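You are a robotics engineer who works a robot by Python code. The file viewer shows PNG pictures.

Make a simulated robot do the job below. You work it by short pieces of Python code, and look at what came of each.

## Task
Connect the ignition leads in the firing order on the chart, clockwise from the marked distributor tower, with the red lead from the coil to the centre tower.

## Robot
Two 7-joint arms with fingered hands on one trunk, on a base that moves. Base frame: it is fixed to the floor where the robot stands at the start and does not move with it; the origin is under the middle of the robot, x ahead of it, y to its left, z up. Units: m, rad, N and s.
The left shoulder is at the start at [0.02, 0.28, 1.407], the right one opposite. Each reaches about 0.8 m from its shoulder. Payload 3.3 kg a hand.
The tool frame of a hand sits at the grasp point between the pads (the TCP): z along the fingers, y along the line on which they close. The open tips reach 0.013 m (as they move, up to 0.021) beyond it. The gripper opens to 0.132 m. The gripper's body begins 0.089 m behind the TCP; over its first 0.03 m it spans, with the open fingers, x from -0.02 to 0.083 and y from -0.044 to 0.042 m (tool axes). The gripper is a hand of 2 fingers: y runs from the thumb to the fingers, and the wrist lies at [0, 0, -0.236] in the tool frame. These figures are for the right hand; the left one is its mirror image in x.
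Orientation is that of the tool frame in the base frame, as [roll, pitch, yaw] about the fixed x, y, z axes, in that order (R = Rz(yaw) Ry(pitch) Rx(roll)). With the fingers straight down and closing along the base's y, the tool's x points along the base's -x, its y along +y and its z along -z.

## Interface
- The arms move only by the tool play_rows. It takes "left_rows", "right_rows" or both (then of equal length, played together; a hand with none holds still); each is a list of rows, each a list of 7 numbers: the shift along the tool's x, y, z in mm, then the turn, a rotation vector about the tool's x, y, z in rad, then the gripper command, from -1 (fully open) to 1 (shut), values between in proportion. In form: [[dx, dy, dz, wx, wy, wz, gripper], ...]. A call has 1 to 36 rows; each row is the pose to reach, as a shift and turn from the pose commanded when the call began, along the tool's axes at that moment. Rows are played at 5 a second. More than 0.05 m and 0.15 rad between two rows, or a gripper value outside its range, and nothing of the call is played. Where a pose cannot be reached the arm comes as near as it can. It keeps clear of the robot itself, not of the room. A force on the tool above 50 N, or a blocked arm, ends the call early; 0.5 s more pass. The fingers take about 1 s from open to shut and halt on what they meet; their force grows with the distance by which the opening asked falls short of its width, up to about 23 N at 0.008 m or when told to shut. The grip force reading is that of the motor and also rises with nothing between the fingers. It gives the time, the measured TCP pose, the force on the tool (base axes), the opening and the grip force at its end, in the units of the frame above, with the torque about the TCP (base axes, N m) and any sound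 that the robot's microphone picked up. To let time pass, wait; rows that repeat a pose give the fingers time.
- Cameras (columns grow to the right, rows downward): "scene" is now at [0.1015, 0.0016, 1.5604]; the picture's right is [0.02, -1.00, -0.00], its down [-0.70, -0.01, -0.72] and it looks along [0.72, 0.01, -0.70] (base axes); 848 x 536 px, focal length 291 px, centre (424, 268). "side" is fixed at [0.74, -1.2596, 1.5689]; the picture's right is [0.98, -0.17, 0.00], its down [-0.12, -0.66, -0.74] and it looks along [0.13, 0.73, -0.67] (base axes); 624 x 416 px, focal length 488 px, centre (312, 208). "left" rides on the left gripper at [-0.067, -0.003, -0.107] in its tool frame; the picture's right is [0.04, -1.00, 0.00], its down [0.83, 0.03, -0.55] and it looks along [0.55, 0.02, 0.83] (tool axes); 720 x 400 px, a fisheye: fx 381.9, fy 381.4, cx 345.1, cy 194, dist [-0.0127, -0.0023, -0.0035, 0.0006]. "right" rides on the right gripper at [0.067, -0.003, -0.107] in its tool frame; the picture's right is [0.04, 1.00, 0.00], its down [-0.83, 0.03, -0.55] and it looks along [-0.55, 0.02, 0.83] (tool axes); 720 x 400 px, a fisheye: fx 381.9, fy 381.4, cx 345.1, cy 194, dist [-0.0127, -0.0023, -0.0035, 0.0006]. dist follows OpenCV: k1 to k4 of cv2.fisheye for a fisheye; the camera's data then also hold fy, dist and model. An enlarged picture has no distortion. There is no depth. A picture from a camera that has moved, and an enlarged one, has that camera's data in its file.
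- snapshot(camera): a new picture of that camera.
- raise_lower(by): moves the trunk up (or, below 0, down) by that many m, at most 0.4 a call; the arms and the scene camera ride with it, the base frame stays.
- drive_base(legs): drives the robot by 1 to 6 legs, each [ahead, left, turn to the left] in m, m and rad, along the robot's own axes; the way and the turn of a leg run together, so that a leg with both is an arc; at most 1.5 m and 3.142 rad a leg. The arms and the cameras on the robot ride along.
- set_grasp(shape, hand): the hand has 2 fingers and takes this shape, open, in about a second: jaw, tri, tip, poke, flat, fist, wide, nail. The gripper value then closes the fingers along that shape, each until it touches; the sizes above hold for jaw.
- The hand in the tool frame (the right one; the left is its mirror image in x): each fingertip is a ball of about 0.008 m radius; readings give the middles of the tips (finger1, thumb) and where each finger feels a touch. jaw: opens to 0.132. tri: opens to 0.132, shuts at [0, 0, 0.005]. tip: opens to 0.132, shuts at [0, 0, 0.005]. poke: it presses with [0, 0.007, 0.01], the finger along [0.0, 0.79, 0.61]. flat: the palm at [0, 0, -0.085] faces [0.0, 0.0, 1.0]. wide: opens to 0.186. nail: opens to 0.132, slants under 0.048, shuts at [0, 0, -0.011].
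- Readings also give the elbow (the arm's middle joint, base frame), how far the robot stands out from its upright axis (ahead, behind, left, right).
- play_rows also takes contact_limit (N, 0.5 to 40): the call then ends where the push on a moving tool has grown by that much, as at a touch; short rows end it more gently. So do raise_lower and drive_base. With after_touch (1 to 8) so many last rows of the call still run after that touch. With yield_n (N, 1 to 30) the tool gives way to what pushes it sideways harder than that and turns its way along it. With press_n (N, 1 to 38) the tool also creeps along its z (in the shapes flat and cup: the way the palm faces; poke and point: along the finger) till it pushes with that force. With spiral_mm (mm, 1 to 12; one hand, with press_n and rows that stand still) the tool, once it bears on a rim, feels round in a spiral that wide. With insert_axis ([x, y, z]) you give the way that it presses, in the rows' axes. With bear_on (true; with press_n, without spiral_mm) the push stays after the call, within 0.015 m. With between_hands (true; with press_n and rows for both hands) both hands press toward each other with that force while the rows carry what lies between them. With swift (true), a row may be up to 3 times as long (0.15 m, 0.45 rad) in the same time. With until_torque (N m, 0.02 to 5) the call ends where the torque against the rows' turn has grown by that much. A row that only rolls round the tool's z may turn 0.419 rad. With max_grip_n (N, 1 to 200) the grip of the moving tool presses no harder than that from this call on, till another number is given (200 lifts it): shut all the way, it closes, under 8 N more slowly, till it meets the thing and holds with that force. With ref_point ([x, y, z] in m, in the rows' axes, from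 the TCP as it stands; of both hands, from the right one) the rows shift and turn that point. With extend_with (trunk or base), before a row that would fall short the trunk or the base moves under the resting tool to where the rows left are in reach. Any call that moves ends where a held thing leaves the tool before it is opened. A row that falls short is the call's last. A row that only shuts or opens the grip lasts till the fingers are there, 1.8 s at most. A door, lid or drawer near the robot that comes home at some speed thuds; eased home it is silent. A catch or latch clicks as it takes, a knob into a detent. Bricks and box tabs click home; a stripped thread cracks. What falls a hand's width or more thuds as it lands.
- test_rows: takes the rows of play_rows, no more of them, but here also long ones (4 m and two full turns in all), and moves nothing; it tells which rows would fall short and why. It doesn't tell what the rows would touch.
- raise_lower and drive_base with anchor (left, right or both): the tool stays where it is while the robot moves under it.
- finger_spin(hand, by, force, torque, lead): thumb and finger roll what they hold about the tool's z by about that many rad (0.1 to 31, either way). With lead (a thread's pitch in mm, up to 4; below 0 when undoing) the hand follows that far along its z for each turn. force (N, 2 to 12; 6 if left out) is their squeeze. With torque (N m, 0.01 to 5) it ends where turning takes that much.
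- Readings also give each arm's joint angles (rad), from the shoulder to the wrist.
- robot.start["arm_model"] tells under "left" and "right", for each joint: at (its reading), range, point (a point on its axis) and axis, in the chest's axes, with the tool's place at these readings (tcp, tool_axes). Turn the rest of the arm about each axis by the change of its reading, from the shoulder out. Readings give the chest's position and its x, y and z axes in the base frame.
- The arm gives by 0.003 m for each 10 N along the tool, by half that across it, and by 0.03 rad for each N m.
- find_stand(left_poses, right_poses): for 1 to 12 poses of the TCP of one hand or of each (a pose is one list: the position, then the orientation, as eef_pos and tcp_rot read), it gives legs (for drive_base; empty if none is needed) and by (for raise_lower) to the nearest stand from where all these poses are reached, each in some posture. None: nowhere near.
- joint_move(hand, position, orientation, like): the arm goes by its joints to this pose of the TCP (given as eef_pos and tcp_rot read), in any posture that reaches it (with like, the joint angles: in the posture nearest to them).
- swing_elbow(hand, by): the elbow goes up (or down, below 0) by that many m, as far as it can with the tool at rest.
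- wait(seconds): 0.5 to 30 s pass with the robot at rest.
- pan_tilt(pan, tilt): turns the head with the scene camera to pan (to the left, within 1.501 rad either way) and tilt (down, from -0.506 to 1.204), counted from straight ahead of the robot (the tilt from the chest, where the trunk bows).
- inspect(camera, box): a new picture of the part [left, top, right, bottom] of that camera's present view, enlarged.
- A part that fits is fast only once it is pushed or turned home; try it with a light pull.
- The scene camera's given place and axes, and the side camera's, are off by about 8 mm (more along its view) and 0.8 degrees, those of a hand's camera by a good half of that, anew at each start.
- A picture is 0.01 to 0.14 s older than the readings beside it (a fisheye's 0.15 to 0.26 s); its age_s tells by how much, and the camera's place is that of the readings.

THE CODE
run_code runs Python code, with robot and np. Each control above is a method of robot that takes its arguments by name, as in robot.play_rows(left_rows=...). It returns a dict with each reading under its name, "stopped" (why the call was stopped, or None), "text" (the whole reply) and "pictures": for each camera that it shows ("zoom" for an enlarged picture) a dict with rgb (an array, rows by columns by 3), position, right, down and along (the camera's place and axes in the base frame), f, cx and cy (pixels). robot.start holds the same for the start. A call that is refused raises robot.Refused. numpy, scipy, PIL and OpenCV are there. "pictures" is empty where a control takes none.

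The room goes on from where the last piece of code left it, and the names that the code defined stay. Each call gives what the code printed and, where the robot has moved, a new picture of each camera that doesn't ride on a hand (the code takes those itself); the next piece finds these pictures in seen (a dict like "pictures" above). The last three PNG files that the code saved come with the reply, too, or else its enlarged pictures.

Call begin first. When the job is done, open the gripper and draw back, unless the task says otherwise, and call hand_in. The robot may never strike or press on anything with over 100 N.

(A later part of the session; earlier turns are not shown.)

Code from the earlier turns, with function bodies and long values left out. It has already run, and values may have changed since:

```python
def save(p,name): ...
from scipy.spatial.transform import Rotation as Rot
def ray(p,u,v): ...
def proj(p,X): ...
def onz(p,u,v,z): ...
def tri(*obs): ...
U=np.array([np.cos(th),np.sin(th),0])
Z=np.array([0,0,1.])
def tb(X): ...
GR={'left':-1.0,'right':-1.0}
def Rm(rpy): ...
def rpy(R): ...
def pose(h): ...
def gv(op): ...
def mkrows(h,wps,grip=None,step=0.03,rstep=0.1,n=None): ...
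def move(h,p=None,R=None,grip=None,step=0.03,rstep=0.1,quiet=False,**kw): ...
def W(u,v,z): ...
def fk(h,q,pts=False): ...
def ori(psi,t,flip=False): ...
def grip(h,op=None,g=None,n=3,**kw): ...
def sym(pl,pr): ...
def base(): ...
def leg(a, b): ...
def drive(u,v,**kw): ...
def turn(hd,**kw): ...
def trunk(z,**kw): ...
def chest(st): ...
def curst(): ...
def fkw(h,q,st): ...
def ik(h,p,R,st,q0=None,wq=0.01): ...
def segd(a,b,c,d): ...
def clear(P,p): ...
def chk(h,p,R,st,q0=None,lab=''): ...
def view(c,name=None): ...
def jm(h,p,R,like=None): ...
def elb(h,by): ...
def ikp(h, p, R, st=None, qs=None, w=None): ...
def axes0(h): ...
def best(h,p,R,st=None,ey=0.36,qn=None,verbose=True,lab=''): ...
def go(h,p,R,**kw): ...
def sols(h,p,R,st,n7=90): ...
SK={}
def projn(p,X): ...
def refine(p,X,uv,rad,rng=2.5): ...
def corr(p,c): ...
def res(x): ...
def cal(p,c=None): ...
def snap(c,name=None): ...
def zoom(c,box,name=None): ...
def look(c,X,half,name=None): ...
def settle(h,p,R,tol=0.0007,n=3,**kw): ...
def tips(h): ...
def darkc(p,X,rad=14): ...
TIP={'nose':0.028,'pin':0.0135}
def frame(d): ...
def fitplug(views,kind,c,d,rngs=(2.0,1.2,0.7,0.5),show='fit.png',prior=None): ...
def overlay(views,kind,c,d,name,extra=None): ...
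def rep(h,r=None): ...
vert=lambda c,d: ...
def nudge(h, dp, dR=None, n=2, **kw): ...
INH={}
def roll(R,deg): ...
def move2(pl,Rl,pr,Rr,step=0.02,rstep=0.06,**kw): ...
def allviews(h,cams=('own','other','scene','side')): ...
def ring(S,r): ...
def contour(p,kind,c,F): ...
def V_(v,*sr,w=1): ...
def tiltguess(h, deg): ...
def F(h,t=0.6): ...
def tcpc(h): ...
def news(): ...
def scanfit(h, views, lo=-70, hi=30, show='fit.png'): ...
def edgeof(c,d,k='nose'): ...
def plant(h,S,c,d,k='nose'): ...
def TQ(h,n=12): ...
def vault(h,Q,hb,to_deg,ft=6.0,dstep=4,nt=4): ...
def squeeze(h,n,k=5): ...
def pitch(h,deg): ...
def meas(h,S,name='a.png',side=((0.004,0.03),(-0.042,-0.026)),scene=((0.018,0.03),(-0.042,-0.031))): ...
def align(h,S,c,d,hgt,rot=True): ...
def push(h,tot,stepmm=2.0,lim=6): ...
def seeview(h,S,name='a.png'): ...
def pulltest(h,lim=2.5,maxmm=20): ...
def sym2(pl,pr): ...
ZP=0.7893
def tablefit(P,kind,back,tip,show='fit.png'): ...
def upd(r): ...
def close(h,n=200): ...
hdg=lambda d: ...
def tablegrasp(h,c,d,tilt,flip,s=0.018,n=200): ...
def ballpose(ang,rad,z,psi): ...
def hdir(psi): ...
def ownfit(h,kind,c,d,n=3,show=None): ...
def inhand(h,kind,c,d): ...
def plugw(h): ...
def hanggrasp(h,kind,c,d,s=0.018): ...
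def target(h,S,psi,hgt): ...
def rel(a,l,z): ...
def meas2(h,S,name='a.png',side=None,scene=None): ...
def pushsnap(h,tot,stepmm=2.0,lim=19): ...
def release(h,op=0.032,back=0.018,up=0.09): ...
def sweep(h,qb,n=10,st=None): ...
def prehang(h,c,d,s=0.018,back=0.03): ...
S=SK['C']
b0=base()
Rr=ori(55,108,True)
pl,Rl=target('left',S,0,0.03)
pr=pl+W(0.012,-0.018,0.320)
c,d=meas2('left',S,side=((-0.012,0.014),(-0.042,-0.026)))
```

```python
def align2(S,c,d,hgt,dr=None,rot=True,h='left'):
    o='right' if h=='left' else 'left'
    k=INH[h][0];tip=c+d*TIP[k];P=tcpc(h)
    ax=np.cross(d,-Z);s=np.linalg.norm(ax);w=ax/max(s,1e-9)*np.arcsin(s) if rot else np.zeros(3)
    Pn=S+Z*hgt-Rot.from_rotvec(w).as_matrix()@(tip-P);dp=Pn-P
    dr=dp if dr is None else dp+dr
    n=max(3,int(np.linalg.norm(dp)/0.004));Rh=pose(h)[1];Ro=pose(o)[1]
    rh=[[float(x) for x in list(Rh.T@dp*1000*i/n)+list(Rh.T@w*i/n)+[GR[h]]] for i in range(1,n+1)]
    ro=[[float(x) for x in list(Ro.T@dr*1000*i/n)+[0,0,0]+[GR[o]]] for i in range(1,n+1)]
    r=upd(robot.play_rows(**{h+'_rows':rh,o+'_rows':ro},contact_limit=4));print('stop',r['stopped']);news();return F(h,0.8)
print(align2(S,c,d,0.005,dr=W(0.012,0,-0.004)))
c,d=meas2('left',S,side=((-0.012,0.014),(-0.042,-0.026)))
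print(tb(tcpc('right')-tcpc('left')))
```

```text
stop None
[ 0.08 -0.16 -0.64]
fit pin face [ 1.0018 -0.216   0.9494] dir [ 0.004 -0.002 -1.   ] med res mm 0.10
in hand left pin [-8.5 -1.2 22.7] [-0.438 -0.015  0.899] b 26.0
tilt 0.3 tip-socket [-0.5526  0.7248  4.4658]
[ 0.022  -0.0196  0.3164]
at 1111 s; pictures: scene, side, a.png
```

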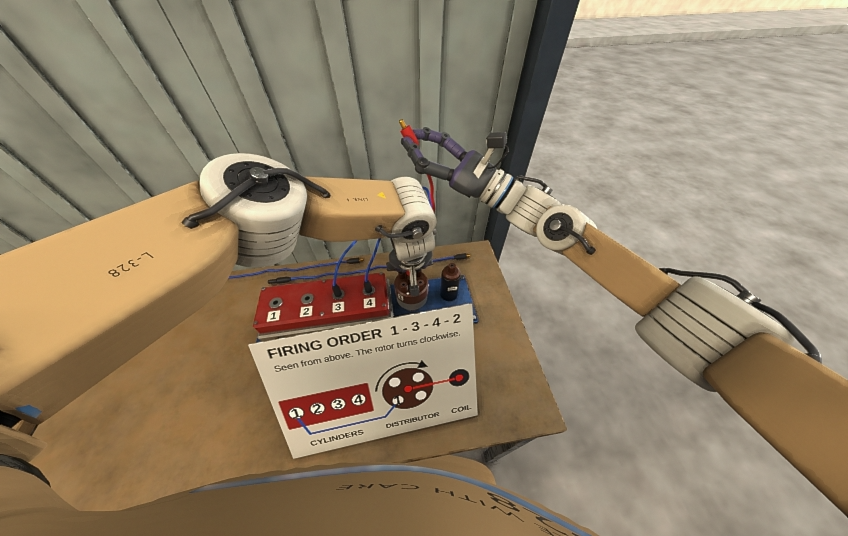

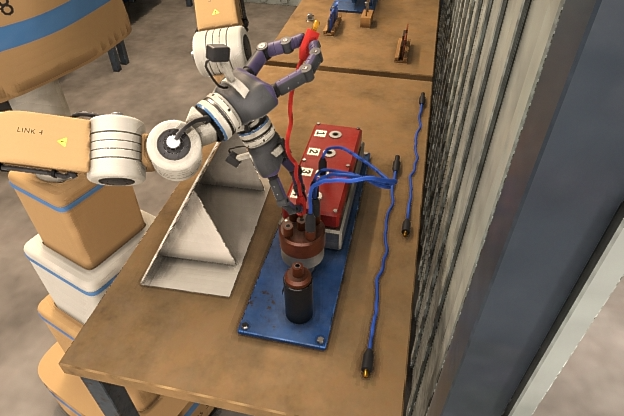

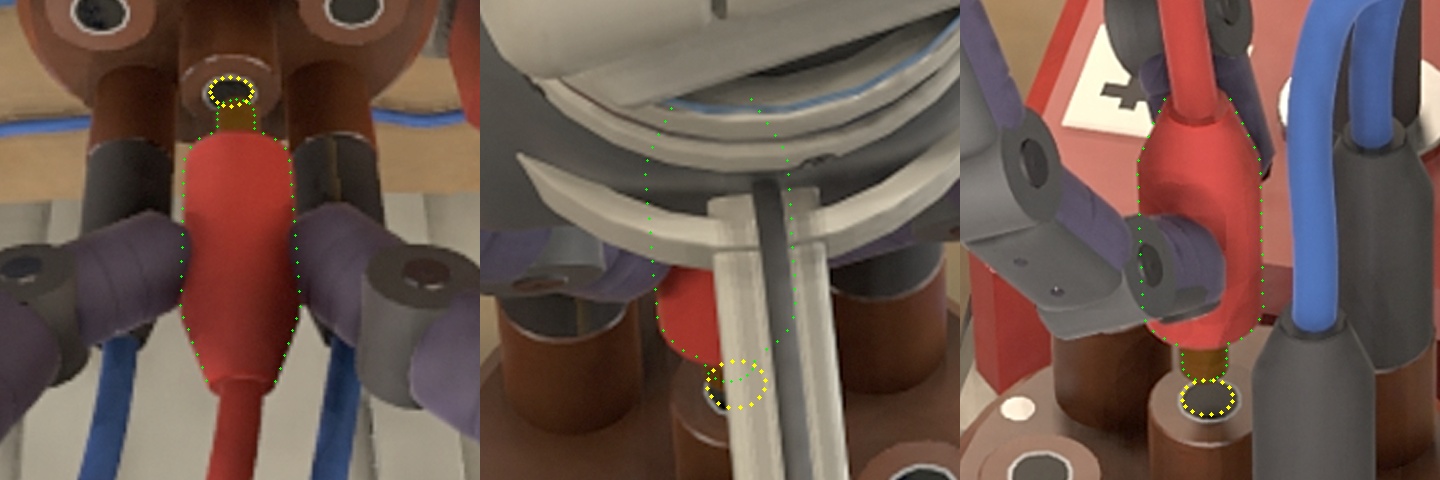

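```python
nudge('left',W(0.0006,-0.0005,0),n=2);F('left')
sn=pushsnap('left',12,2.0,7)
nudge('right',-Z*0.012,n=2)
f=F('left');print(f)
if f[2]<6: sn=pushsnap('left',18,2.0,18)
print(sn)
VV=seeview('left',S)
```

```text
cmd 2.0 moved [ 0.9 -0.7 -1.5] F [-0.07  0.13 -0.84] gf 23.9 None
cmd 4.0 moved [ 0.1 -1.4 -4.6] F [-0.14  0.13 -0.46] gf 22.9 None
cmd 6.0 moved [-0.5 -1.4 -6.3] F [-0.03  0.2  -0.4 ] gf 23.1 None
cmd 8.0 moved [-1.4 -1.2 -7.6] F [ 0.44 -0.16  0.88] gf 23.3 None
cmd 10.0 moved [-0.2  0.3 -9.4] F [ 0.22 -1.08  1.48] gf 22.9 None
cmd 12.0 moved [-0.2  0.1 -9.8] F [-0.07 -0.56  3.69] gf 22.7 None
[ 0.2  -0.45  3.05]
cmd 2.0 moved [ 0.1 -0.8 -2.4] F [-0.22 -0.75  3.23] gf 23.1 None
cmd 4.0 moved [ 0.1  0.6 -4.2] F [-0.09 -0.2   5.34] gf 22.7 None
cmd 6.0 moved [ 0.6  0.5 -3.7] F [-0.16 -0.51  7.42] gf 22.9 None
cmd 8.0 moved [ 1.7 -1.6 -5.1] F [-0.15 -0.67 10.29] gf 23.1 None
cmd 10.0 moved [-0.1 -1.  -7.5] F [-0.67  0.04 12.89] gf 23.0 None
cmd 12.0 moved [  0.2  -1.7 -10.5] F [ 0.22 -0.39  9.49] gf 22.8 None
   NEWS (1127.8, 'heard: snap')
True
at 1128 s; pictures: scene, side, a.png
```

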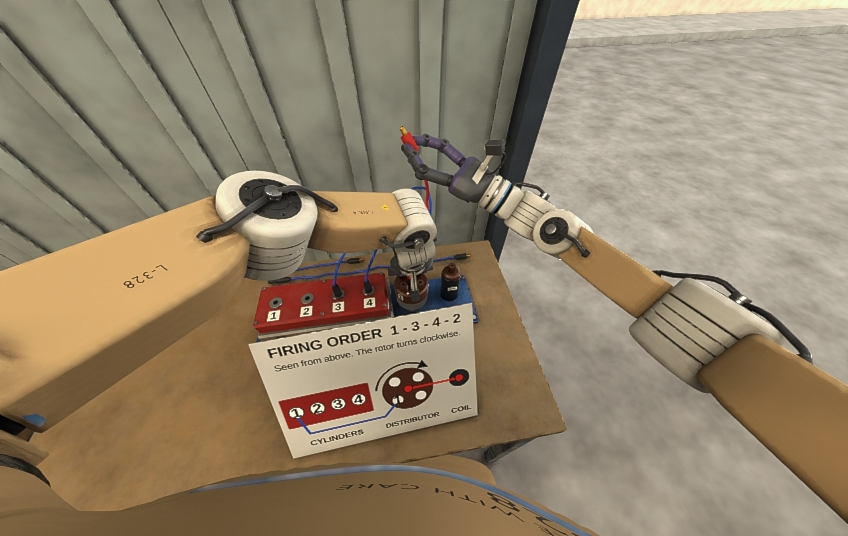

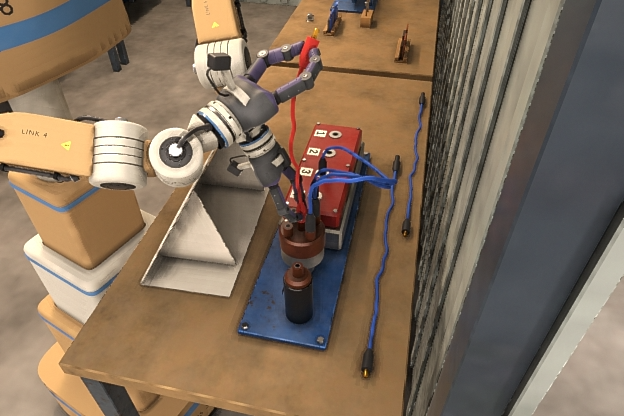

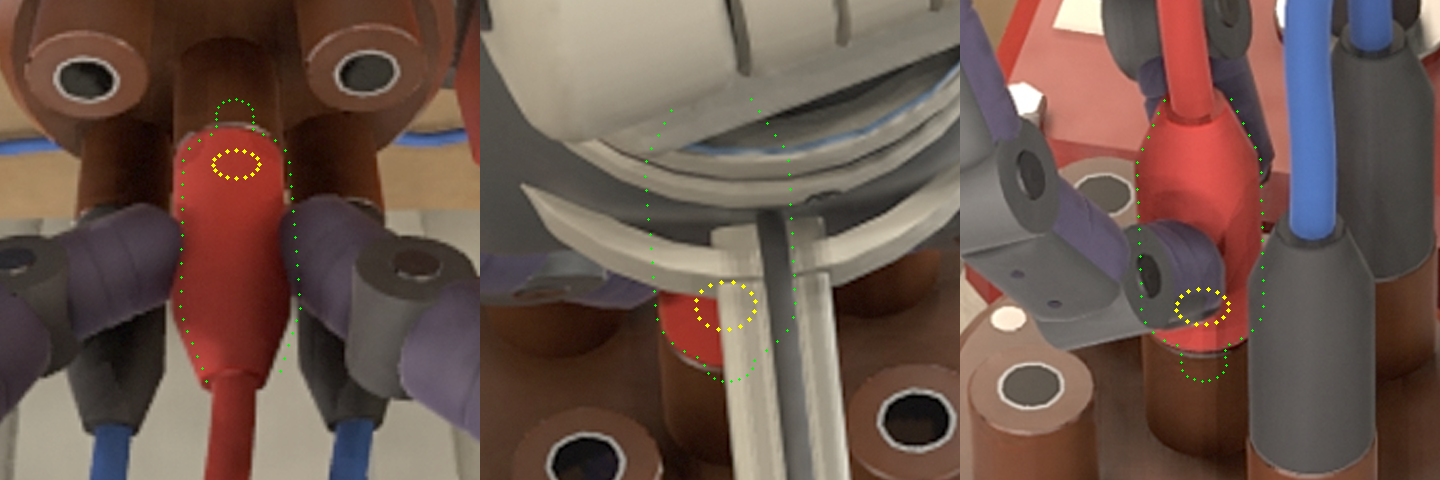

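```python
pulltest('left')
g1=gv(0.029);rows=[[0,0,0,0,0,0,float(g)] for g in np.linspace(gv(0.012),g1,4)]+[[0,0,0,0,0,0,g1]]*3
GR['left']=g1;upd(robot.play_rows(left_rows=rows))
move('right',W(1.02,-0.31,1.262),ori(48,108,True),step=0.015,rstep=0.05,contact_limit=4)
r=nudge('left',W(-0.010,0,0.025),n=4,contact_limit=3);print(r['stopped'])
r=nudge('left',W(-0.004,0,0.045),n=4,contact_limit=3);print(r['stopped'])
print('cam',tb(snap('left')['position']))
r=nudge('left',W(-0.04,0.0,0.045),n=4,contact_limit=3);print(r['stopped'])
rep('left');news()
```

```text
pull [ 1.3 -0.3  1.7] F [-0.78  0.08  2.95]
  pull [1.1 0.3 1.7] F [ 0.06 -1.14 -2.82]
  back [ 0.98 -1.63  1.05]
right t 1137.9 tb [ 1.0201 -0.3107  1.2603] z_t [0.63 0.71 0.31] F [0.1 0.  0.8] op 0.0194 gf 23.2 elb [ 0.607 -0.534  1.238] q [ 0.96  0.16 -1.03  0.88 -0.06  0.7   2.47] STOP: None
None
None
cam [ 0.8807 -0.2183  1.0875]
None
left t 1145.1 tb [ 0.9431 -0.2168  1.0676] z_t [ 0.44 -0.02 -0.9 ] F [ 0.1 -0.3  0.2] op 0.0287 gf 0.0 elb [ 0.82  -0.022  1.408] q [ 1.66 -0.03 -1.91  1.38 -1.31 -0.3   1.75] STOP: None
at 1145 s; pictures: scene, side
```

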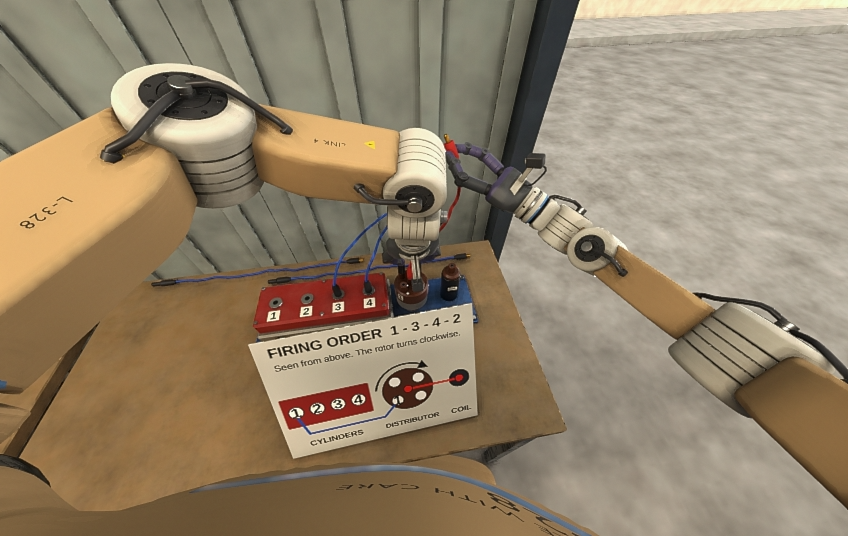

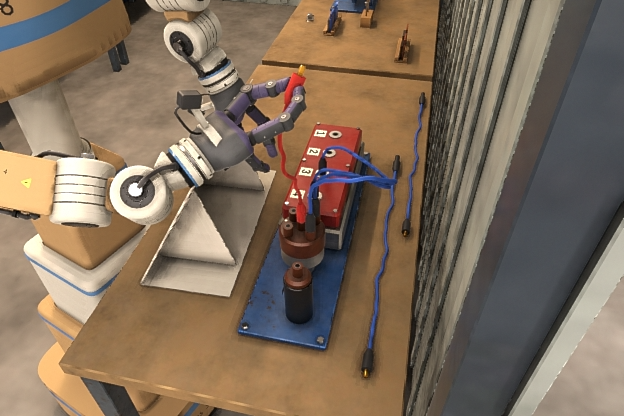

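```python
move('left',W(0.90,0.0,1.16),ori(-20,32,True),contact_limit=6);news()
turn(-2,anchor='right');rep('right');rep('left');news()
move('right',W(1.02,-0.31,1.20),ori(42,95,True),step=0.015,rstep=0.05,contact_limit=4);news()
move('right',W(1.01,-0.30,1.18),roll(ori(40,85,True),-75),step=0.015,rstep=0.06,contact_limit=4);news()
a=zoom('side',[180,20,420,300],'a.png')
```

```text
left t 1155.7 tb [0.8991 0.0038 1.1604] z_t [ 0.5  -0.19 -0.84] F [ 0.5  0.3 -0.2] op 0.0287 gf 0.1 elb [0.792 0.243 1.486] q [ 2.14  0.88 -2.09  2.51 -1.23 -0.41  1.53] STOP: None
base [ 0.4474 -0.1586 -1.8023] stop None
right t 1158.5 tb [ 1.0195 -0.307   1.2604] z_t [0.63 0.71 0.31] F [ 0.5 -0.3  0.3] op 0.0194 gf 23.2 elb [ 0.629 -0.595  1.206] q [ 0.7   0.62 -0.9   1.44  0.11  0.44  2.52] STOP: None
left t 1158.5 tb [0.8372 0.1219 1.161 ] z_t [ 0.53 -0.04 -0.85] F [-0.4  1.1  0.3] op 0.0287 gf 0.0 elb [0.666 0.324 1.489] q [ 2.13  0.87 -2.09  2.51 -1.23 -0.42  1.53] STOP: None
right t 1161.3 tb [ 1.0193 -0.3088  1.2015] z_t [0.74 0.67 0.09] F [ 0.4 -0.4 -0.2] op 0.0194 gf 22.9 elb [ 0.614 -0.608  1.208] q [ 0.65  0.67 -0.94  1.56  0.05  0.16  2.47] STOP: None
right t 1166.2 tb [ 1.0099 -0.3001  1.1798] z_t [ 0.76  0.64 -0.09] F [-1.   0.3  0.4] op 0.0194 gf 22.9 elb [ 0.633 -0.63   1.248] q [ 0.86  0.78 -1.28  1.69  0.14 -0.09  1.33] STOP: None
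at 1166 s; pictures: scene, side, a.png
```

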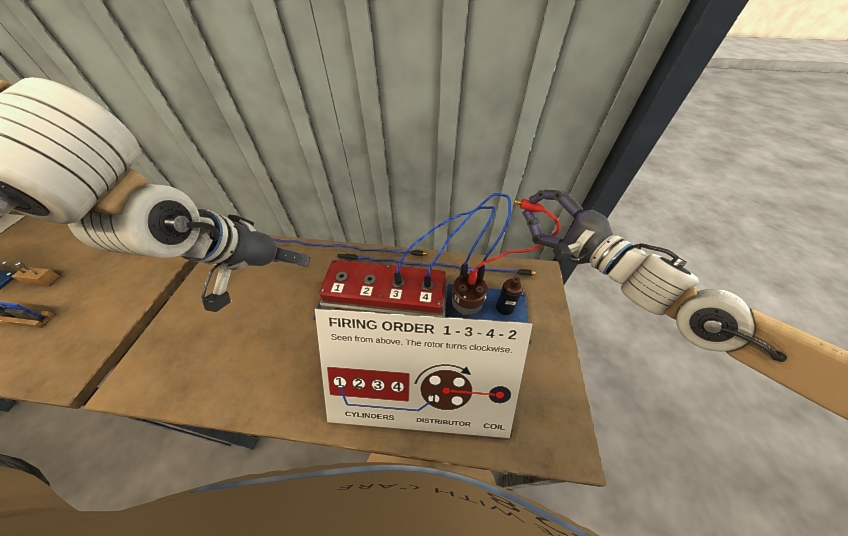

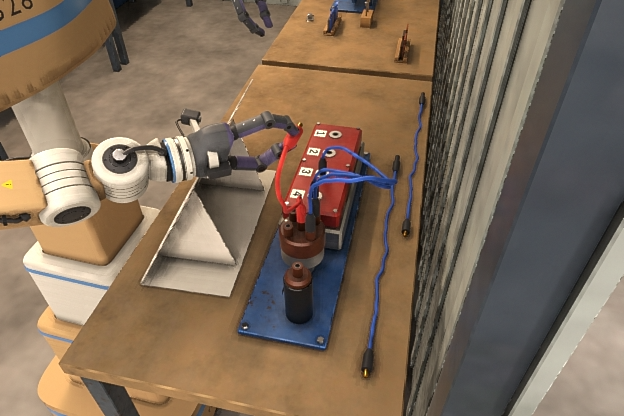

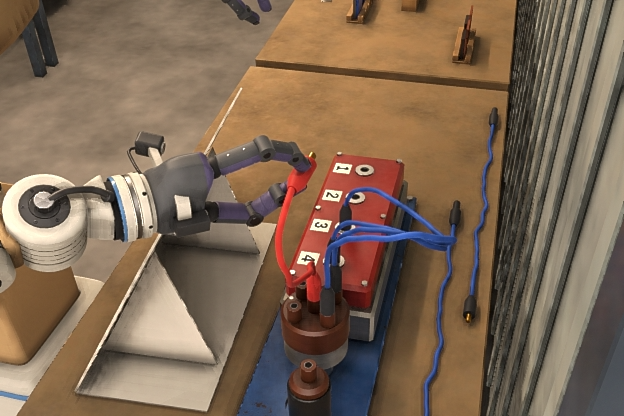

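```python
move('right',W(0.975,-0.33,1.15),roll(ori(55,68,True),-115),step=0.015,rstep=0.06,contact_limit=4);news()
a=zoom('side',[180,60,420,300],'a.png');b=zoom('scene',[400,150,660,330],'b.png');print(F('right'))
```

```text
right t 1169.6 tb [ 0.9756 -0.3308  1.1496] z_t [ 0.53  0.76 -0.38] F [ 0.3 -0.4 -0.3] op 0.0193 gf 23.2 elb [ 0.637 -0.661  1.315] q [ 1.16  0.91 -1.46  1.64 -0.26  0.18  0.78] STOP: None
[ 0.09  0.41 -0.52]
at 1170 s; pictures: scene, side, a.png, b.png
```

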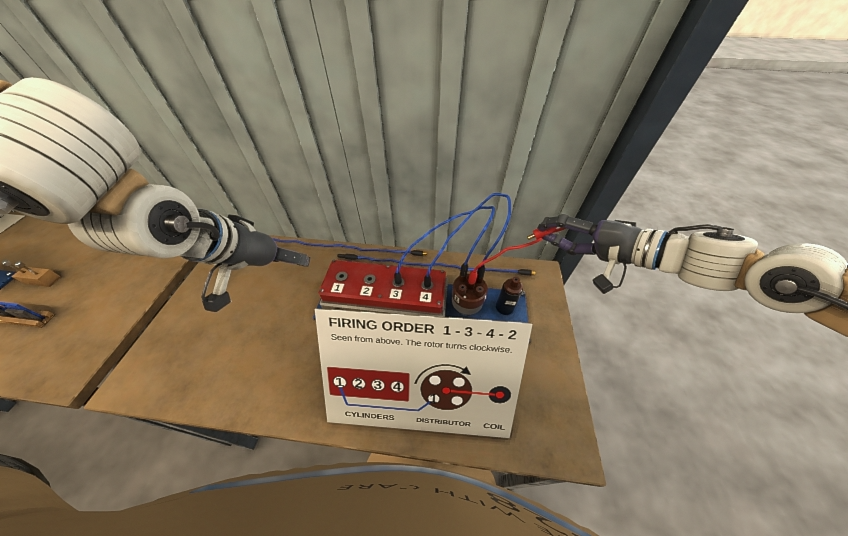

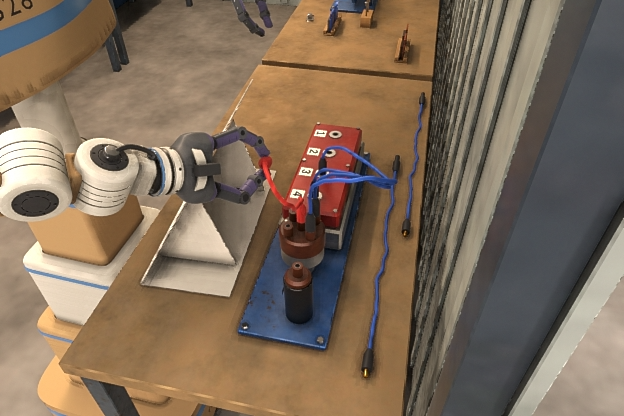

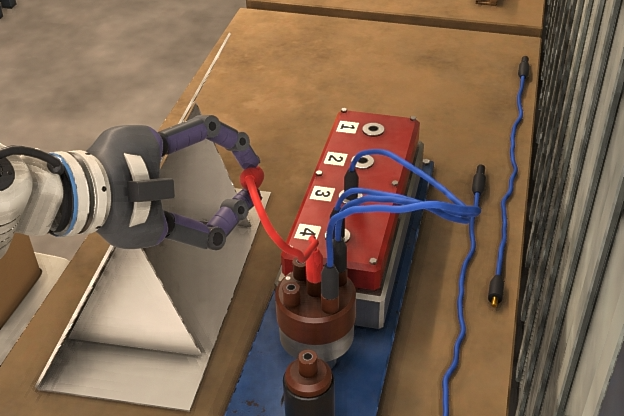

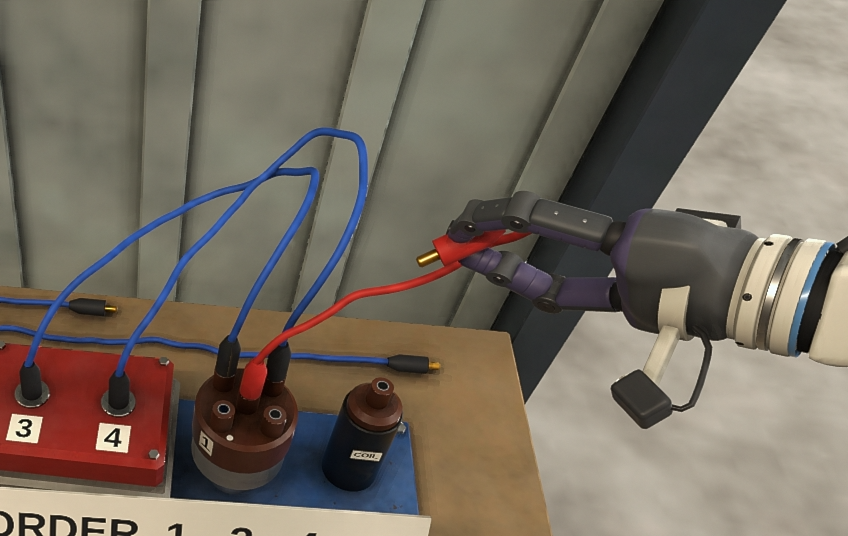

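```python
move('right',W(0.99,-0.335,1.10),ori(45,45,False),step=0.015,rstep=0.06,contact_limit=4);news()
S=SK['coil']
p,R=target('right',S,25,0.05);best('right',p,R)
move('right',p,R,step=0.015,rstep=0.05,contact_limit=4);news();print(F('right',1.0))
c,d=meas2('right',S,side=((-0.012,0.014),(-0.042,-0.026)))
b=zoom('scene',[400,180,620,330],'b.png')
```

```text
right t 1174.4 tb [ 0.9913 -0.335   1.0987] z_t [ 0.51  0.49 -0.71] F [-0.2  0.2  0.3] op 0.0193 gf 23.1 elb [ 0.692 -0.618  1.364] q [ 1.49  0.72 -1.76  1.59 -0.54 -0.09 -0.01] STOP: None
   best right mg 0.56 q [ 0.89  0.35 -0.81  1.2  -0.9  -0.7  -0.38] elb [ 0.69 -0.53  1.23] wr [ 0.9  -0.39  1.2 ] chart [0.32, 0.241, 0.192, 0.144] fkerr 0.0009
right t 1178.5 tb [ 1.0203 -0.329   1.0158] z_t [ 0.53  0.26 -0.8 ] F [-0.3 -0.6  0. ] op 0.0193 gf 23.0 elb [ 0.724 -0.547  1.331] q [ 1.37  0.44 -1.79  1.29 -0.6  -0.3   0.26] STOP: None
[-0.43  0.06  0.22]
fit pin face [ 1.0223 -0.3297  0.9946] dir [-0.118 -0.029 -0.993] med res mm 0.06
in hand right pin [11.8 -1.8 17.4] [0.688 0.018 0.725] b 43.5
tilt 7.0 tip-socket [-2.6485  0.8876 50.0217]
at 1179 s; pictures: scene, side, a.png, b.png
```

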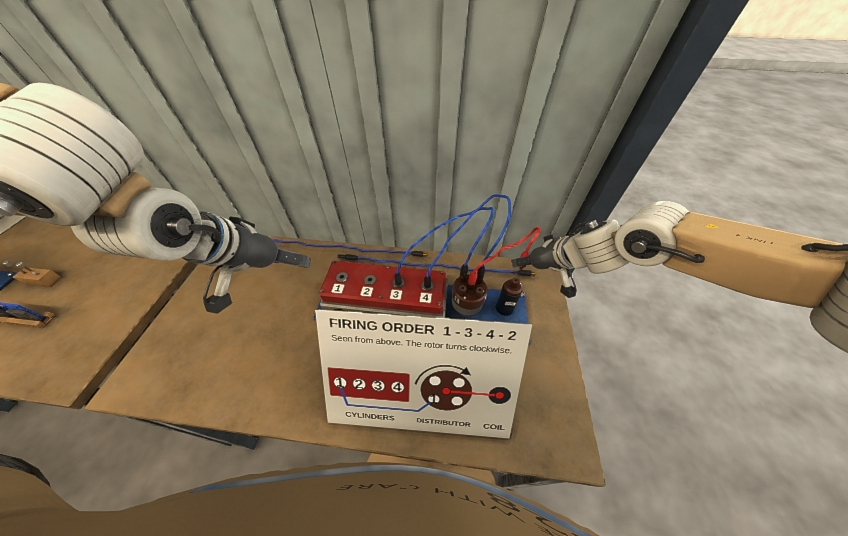

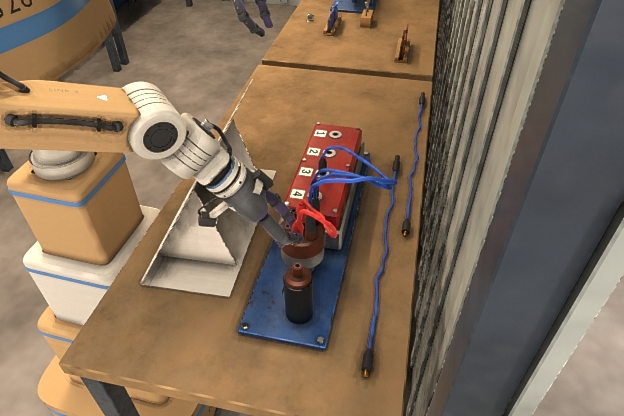

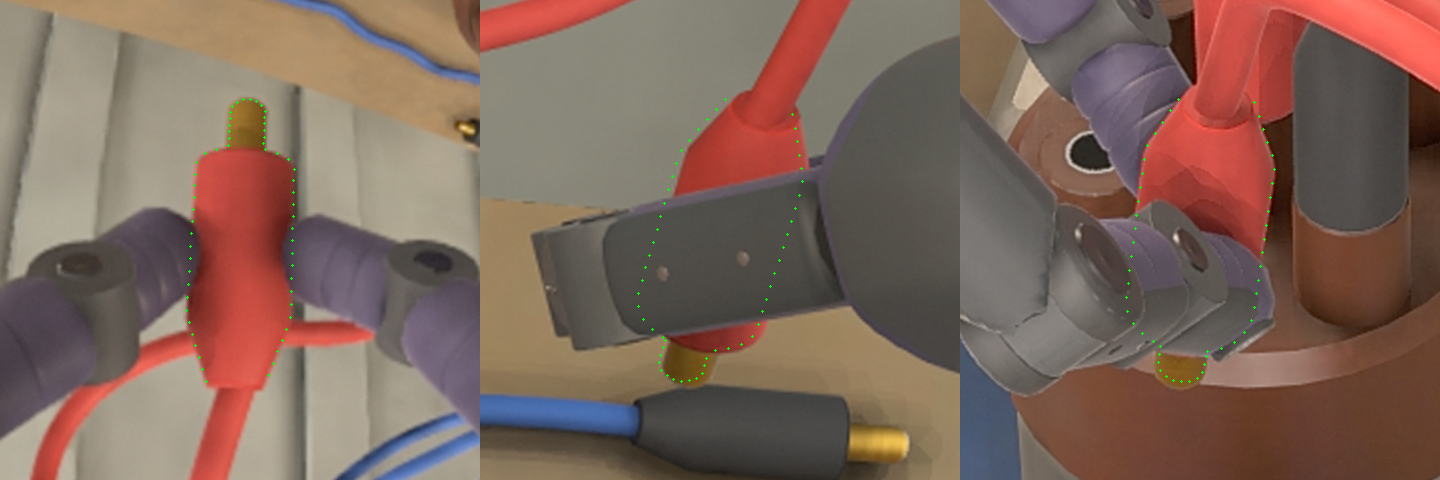

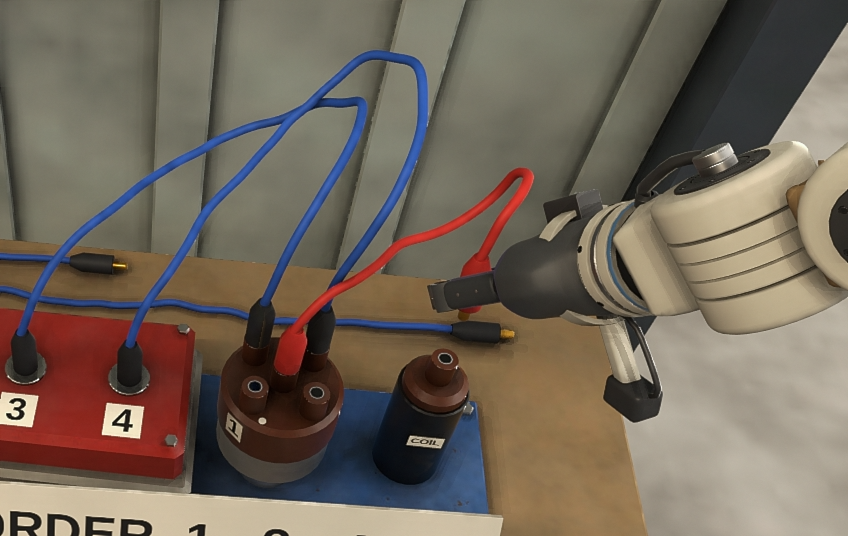

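```python
print(align('right',S,c,d,0.006));news()
c,d=meas2('right',S,side=((0.004,0.014),(-0.042,-0.026)))
```

```text
[-0.16 -0.12  0.16]
fit pin face [ 1.0221 -0.3315  0.9509] dir [-0.037 -0.016 -0.999] med res mm 0.07
in hand right pin [11.6 -2.  16.8] [0.715 0.018 0.699] b 45.7
tilt 2.3 tip-socket [-1.7384 -0.7691  6.3002]
at 1183 s; pictures: scene, side, a.png
```

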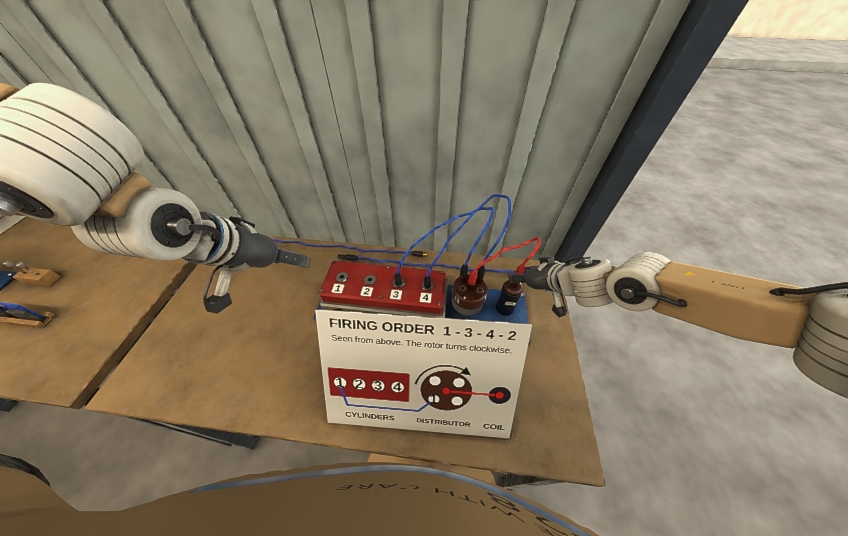

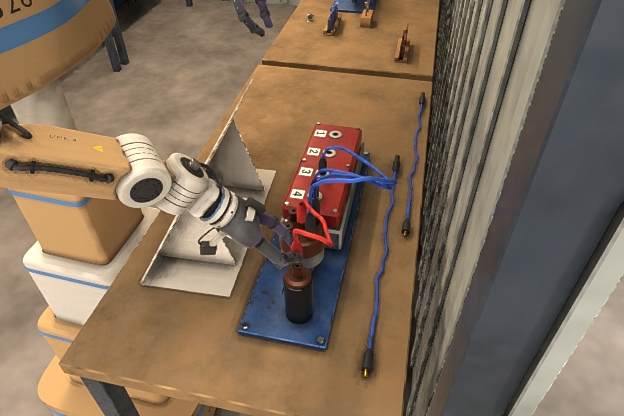

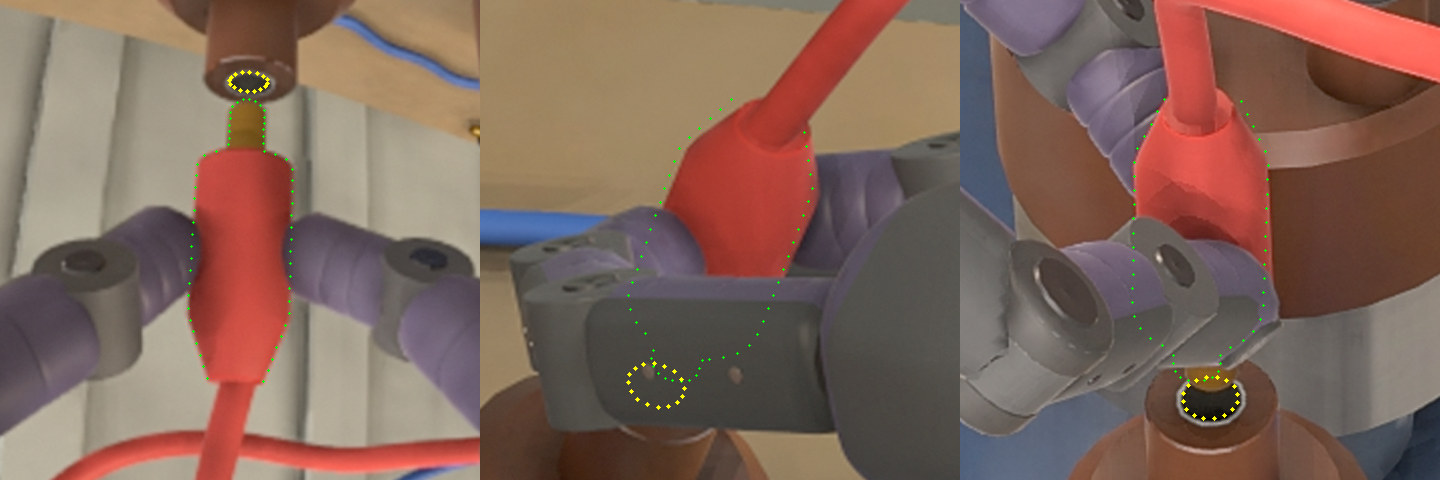

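```python
sn=pushsnap('right',12,2.0,6)
f=F('right');print(f)
if f[2]<5: sn=pushsnap('right',20,2.0,18)
print(sn)
VV=seeview('right',S)
```

```text
cmd 2.0 moved [ 0.9 -1.  -2.5] F [-0.24  0.31  0.12] gf 22.9 None
cmd 4.0 moved [ 1.2 -1.1 -4.8] F [0.32 0.09 0.03] gf 23.6 None
cmd 6.0 moved [ 1.1 -1.8 -6.3] F [-0.13  0.07  0.08] gf 22.7 None
cmd 8.0 moved [ 0.7 -1.1 -9. ] F [-0.79 -0.06  1.5 ] gf 22.3 None
cmd 10.0 moved [ 0.5 -1.8 -9.8] F [-1.03  1.05  2.9 ] gf 23.5 None
cmd 12.0 moved [  2.4  -2.  -11.6] F [-1.68  1.03  4.75] gf 22.8 None
[-1.65  1.37  4.79]
cmd 2.0 moved [-2.   1.1 -1.8] F [-1.4   0.57  4.16] gf 23.3 None
cmd 4.0 moved [-0.9  1.2 -4.1] F [-1.43  0.45  5.69] gf 22.7 None
cmd 6.0 moved [-1.6  0.6 -4. ] F [-1.66  0.7   8.37] gf 23.1 None
cmd 8.0 moved [-1.4  1.6 -5. ] F [-1.66  0.28 11.13] gf 22.8 None
cmd 10.0 moved [-0.2 -0.5 -5.2] F [-3.18  0.74 13.87] gf 23.0 None
cmd 12.0 moved [-0.6 -0.  -8.3] F [-2.8   0.9  10.37] gf 23.2 None
   NEWS (1198.0, 'heard: snap')
True
at 1198 s; pictures: scene, side, a.png
```

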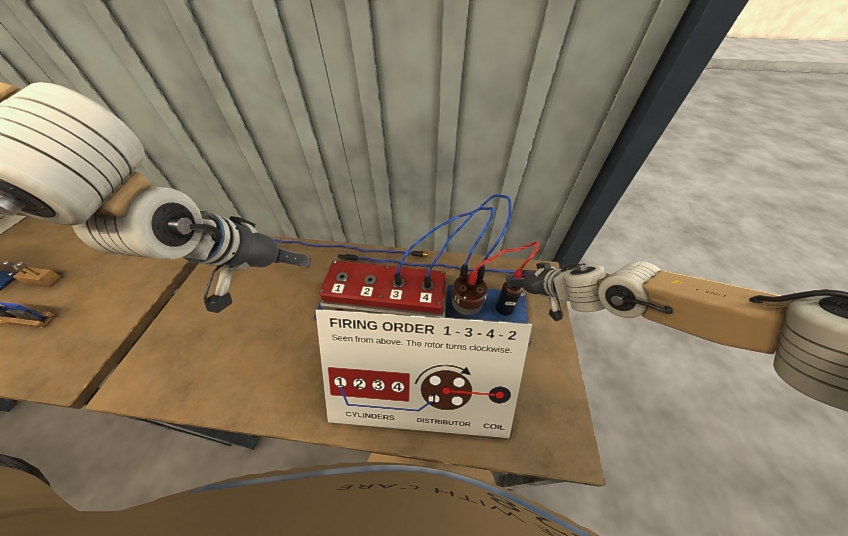

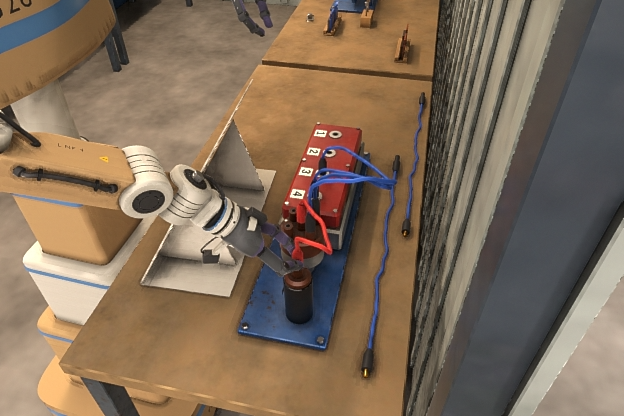

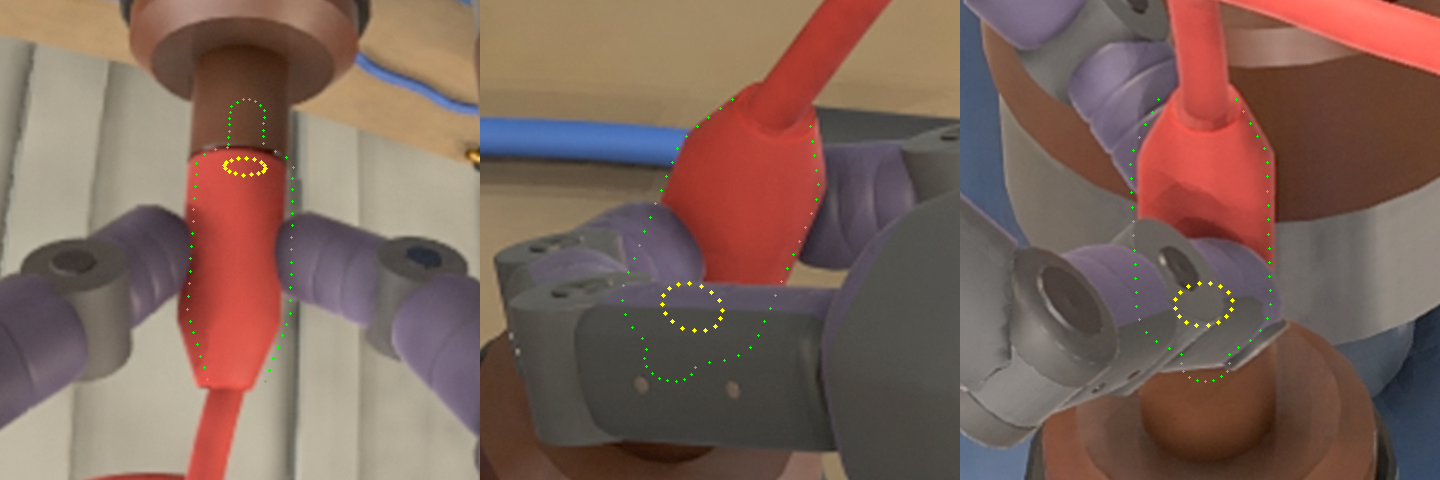

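```python
nudge('right',W(-0.0012,0.0005,0),n=2)
pulltest('right')
release('right',op=0.030,back=0.032,up=0.08)
move('right',W(0.93,-0.40,1.20),None,contact_limit=5);news()
a=zoom('side',[240,130,440,330],'a.png');b=zoom('scene',[300,160,580,340],'b.png')
```

```text
pull [-1.4  0.8 -0.1] F [0.24 0.55 2.3 ]
  pull [-1.5  1.8  0.9] F [ 2.55  0.73 -2.99]
  back [ 1.66 -0.14  2.57]
right t 1210.8 tb [ 0.9813 -0.3489  1.0469] z_t [ 0.63  0.28 -0.73] F [-0.   0.1 -0.1] op 0.0291 gf 0.1 elb [ 0.694 -0.607  1.337] q [ 1.38  0.67 -1.79  1.68 -0.51 -0.51  0.26] STOP: None
right t 1217.9 tb [ 0.9319 -0.4003  1.201 ] z_t [ 0.63  0.28 -0.73] F [ 0.4 -0.5  0.3] op 0.0291 gf 0.1 elb [ 0.647 -0.663  1.425] q [ 1.78  0.94 -1.67  2.09 -0.98 -0.34  0.61] STOP: None
at 1218 s; pictures: scene, side, a.png, b.png
```

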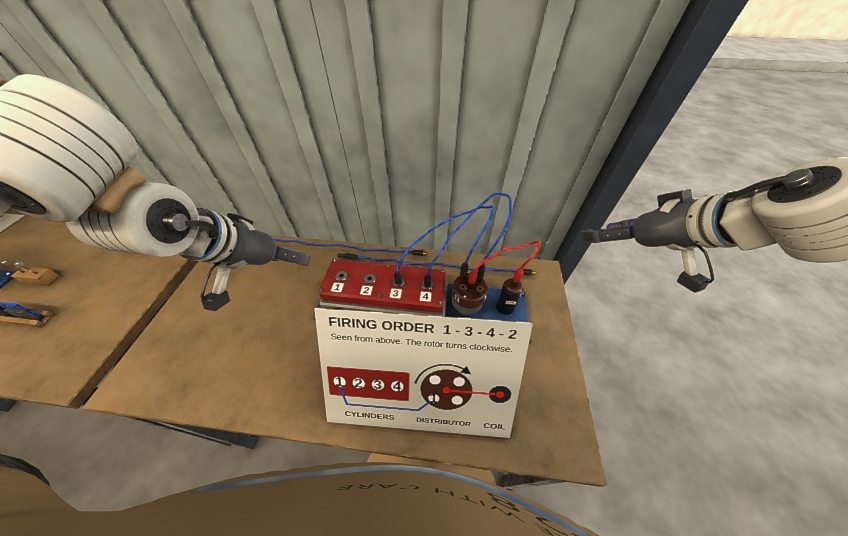

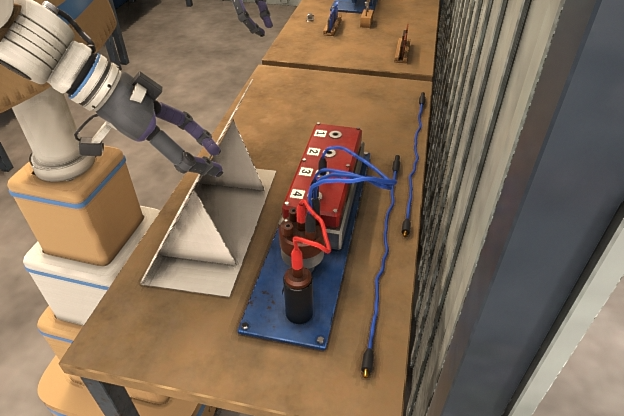

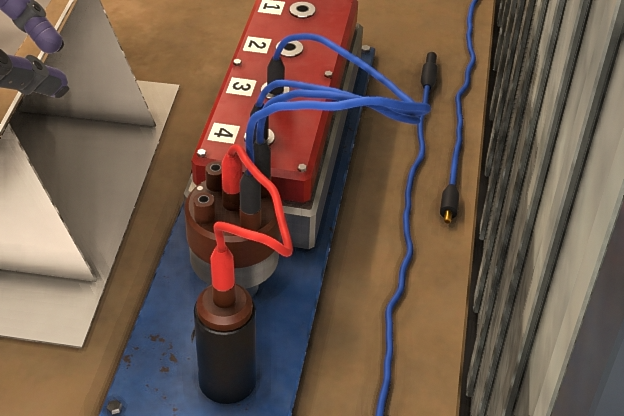

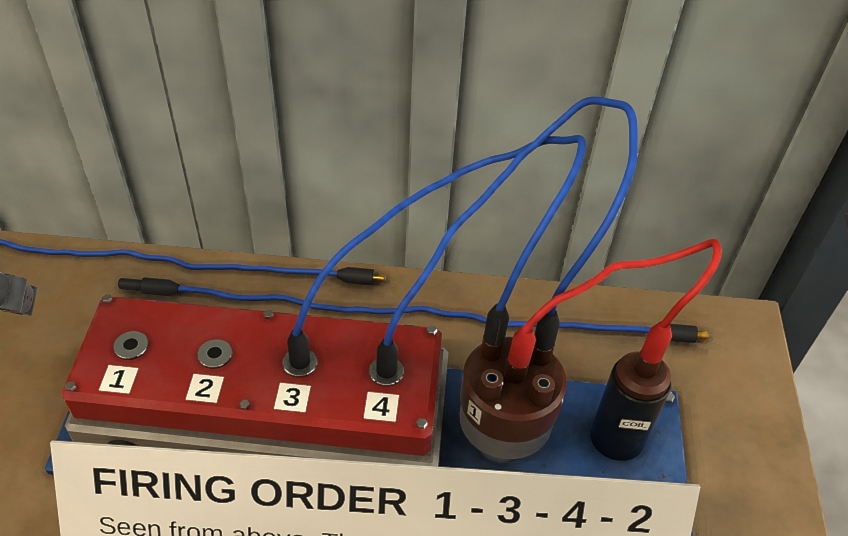

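```python
a=zoom('side',[370,75,470,245],'a.png')
LOOPS=[(W(1.0,-0.022,0.94),W(1.03,-0.02,1.02)),(W(1.03,-0.02,1.02),W(1.17,-0.13,1.04))]
def clr2(h,q,st,p):
    P=fkw(h,q,st)[2];segs=[(P[1],P[3]),(P[3],P[4]),(P[4],P[5]),(P[5],p)]
    return round(min(segd(a,b,*C) for a,b in segs for C in LOOPS),3)
for st in ([0.44,0.30,58,1.2],[0.44,0.30,58,1.3],[0.44,0.32,45,1.25],[0.44,0.32,70,1.25]):
    print(st)
    for lab,p,R in (('B25',W(1.158,0.18,ZP),ori(90,25,True)),('B0',W(1.158,0.18,ZP),ori(90,5,True)),('B2',W(1.12,0.53,ZP),ori(85,25,True)),('rake',W(1.226,0.55,ZP),ori(30,45,True)),('pick',W(1.12,0.53,ZP),ori(85,55,True))):
        q=best('right',p,R,st=st,lab=lab)
        if q is not None and lab in('B25','B0'): print('      loops',clr2('right',q,st,p))
```

```text
[0.44, 0.3, 58, 1.2]
B25   best right mg 0.57 q [ 0.56  1.42 -1.06  0.81 -0.9   0.63  2.08] elb [0.96 0.06 1.15] wr [1.16 0.08 1.  ] chart [0.143, 0.181, 0.322, 0.34] fkerr 0.0006
      loops 0.132
B0   best right mg 0.34 q [ 1.53  0.79  2.23  0.88  1.11  0.3  -2.31] elb [0.98 0.21 1.17] wr [1.16 0.16 1.02] chart [0.18, 0.242, 0.335, 0.346] fkerr 0.0011
      loops 0.208
B2   best right mg 0.61 q [ 0.8   0.21  0.7   0.84 -0.26 -1.4   0.68] elb [0.87 0.31 1.02] wr [1.11 0.43 1.  ] chart [0.162, 0.215, 0.373, 0.44] fkerr 0.0005
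rake   best right mg 0.63 q [ 0.76  0.25  0.23  0.66  0.12 -0.67  1.61] elb [0.87 0.31 1.02] wr [1.08 0.47 0.96] chart [0.161, 0.213, 0.39, 0.455] fkerr 0.0004
pick   best right mg 0.58 q [ 1.07  0.18  1.68  0.79  0.76 -1.25 -1.05] elb [0.89 0.34 1.06] wr [1.1  0.34 0.92] chart [0.182, 0.246, 0.36, 0.384] fkerr 0.0011
[0.44, 0.3, 58, 1.3]
B25   best right mg 0.32 q [ 0.49  0.75  1.44  0.35  0.   -1.33 -0.42] elb [0.93 0.13 1.13] wr [1.16 0.08 1.  ] chart [0.148, 0.15, 0.277, 0.34] fkerr 0.0010
      loops 0.133
B0   best right mg 0.60 q [ 0.48  0.55  0.98  0.71  0.26 -1.41 -0.32] elb [0.9  0.18 1.1 ] wr [1.16 0.16 1.02] chart [0.132, 0.133, 0.285, 0.345] fkerr 0.0006
      loops 0.204
B2   no solution
rake   no solution
pick   no solution
[0.44, 0.32, 45, 1.25]
B25   no solution
B0   best right mg 0.55 q [ 0.74  0.51  0.62  0.59  0.1  -1.46 -0.08] elb [0.89 0.16 1.08] wr [1.16 0.16 1.02] chart [0.102, 0.108, 0.278, 0.345] fkerr 0.0004
      loops 0.185
B2   no solution
rake   no solution
pick   no solution
[0.44, 0.32, 70, 1.25]
B25   best right mg 0.45 q [ 0.02  0.84  2.01  0.52 -0.83 -1.56  0.22] elb [0.93 0.16 1.07] wr [1.16 0.08 1.  ] chart [0.124, 0.13, 0.271, 0.34] fkerr 0.0010
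      loops 0.106
B0   best right mg 0.41 q [ 0.08  0.73  1.61  0.82 -1.06 -1.59  0.68] elb [0.92 0.18 1.05] wr [1.16 0.16 1.02] chart [0.125, 0.131, 0.286, 0.345] fkerr 0.0008
      loops 0.152
B2   best right mg 0.55 q [ 0.66  0.2   1.05  1.08  0.43 -1.46 -0.15] elb [0.85 0.39 1.04] wr [1.11 0.43 1.  ] chart [0.243, 0.286, 0.407, 0.44] fkerr 0.0008
rake   best right mg 0.60 q [ 0.51  0.2   0.86  0.97  0.1  -0.68  1.22] elb [0.84 0.36 1.01] wr [1.08 0.47 0.96] chart [0.228, 0.261, 0.4, 0.455] fkerr 0.0008
pick   best right mg 0.55 q [ 0.69  0.28  1.92  0.93 -0.6  -1.45  0.08] elb [0.87 0.37 1.03] wr [1.1  0.34 0.92] chart [0.231, 0.267, 0.332, 0.384] fkerr 0.0011
at 1218 s; pictures: a.png
```

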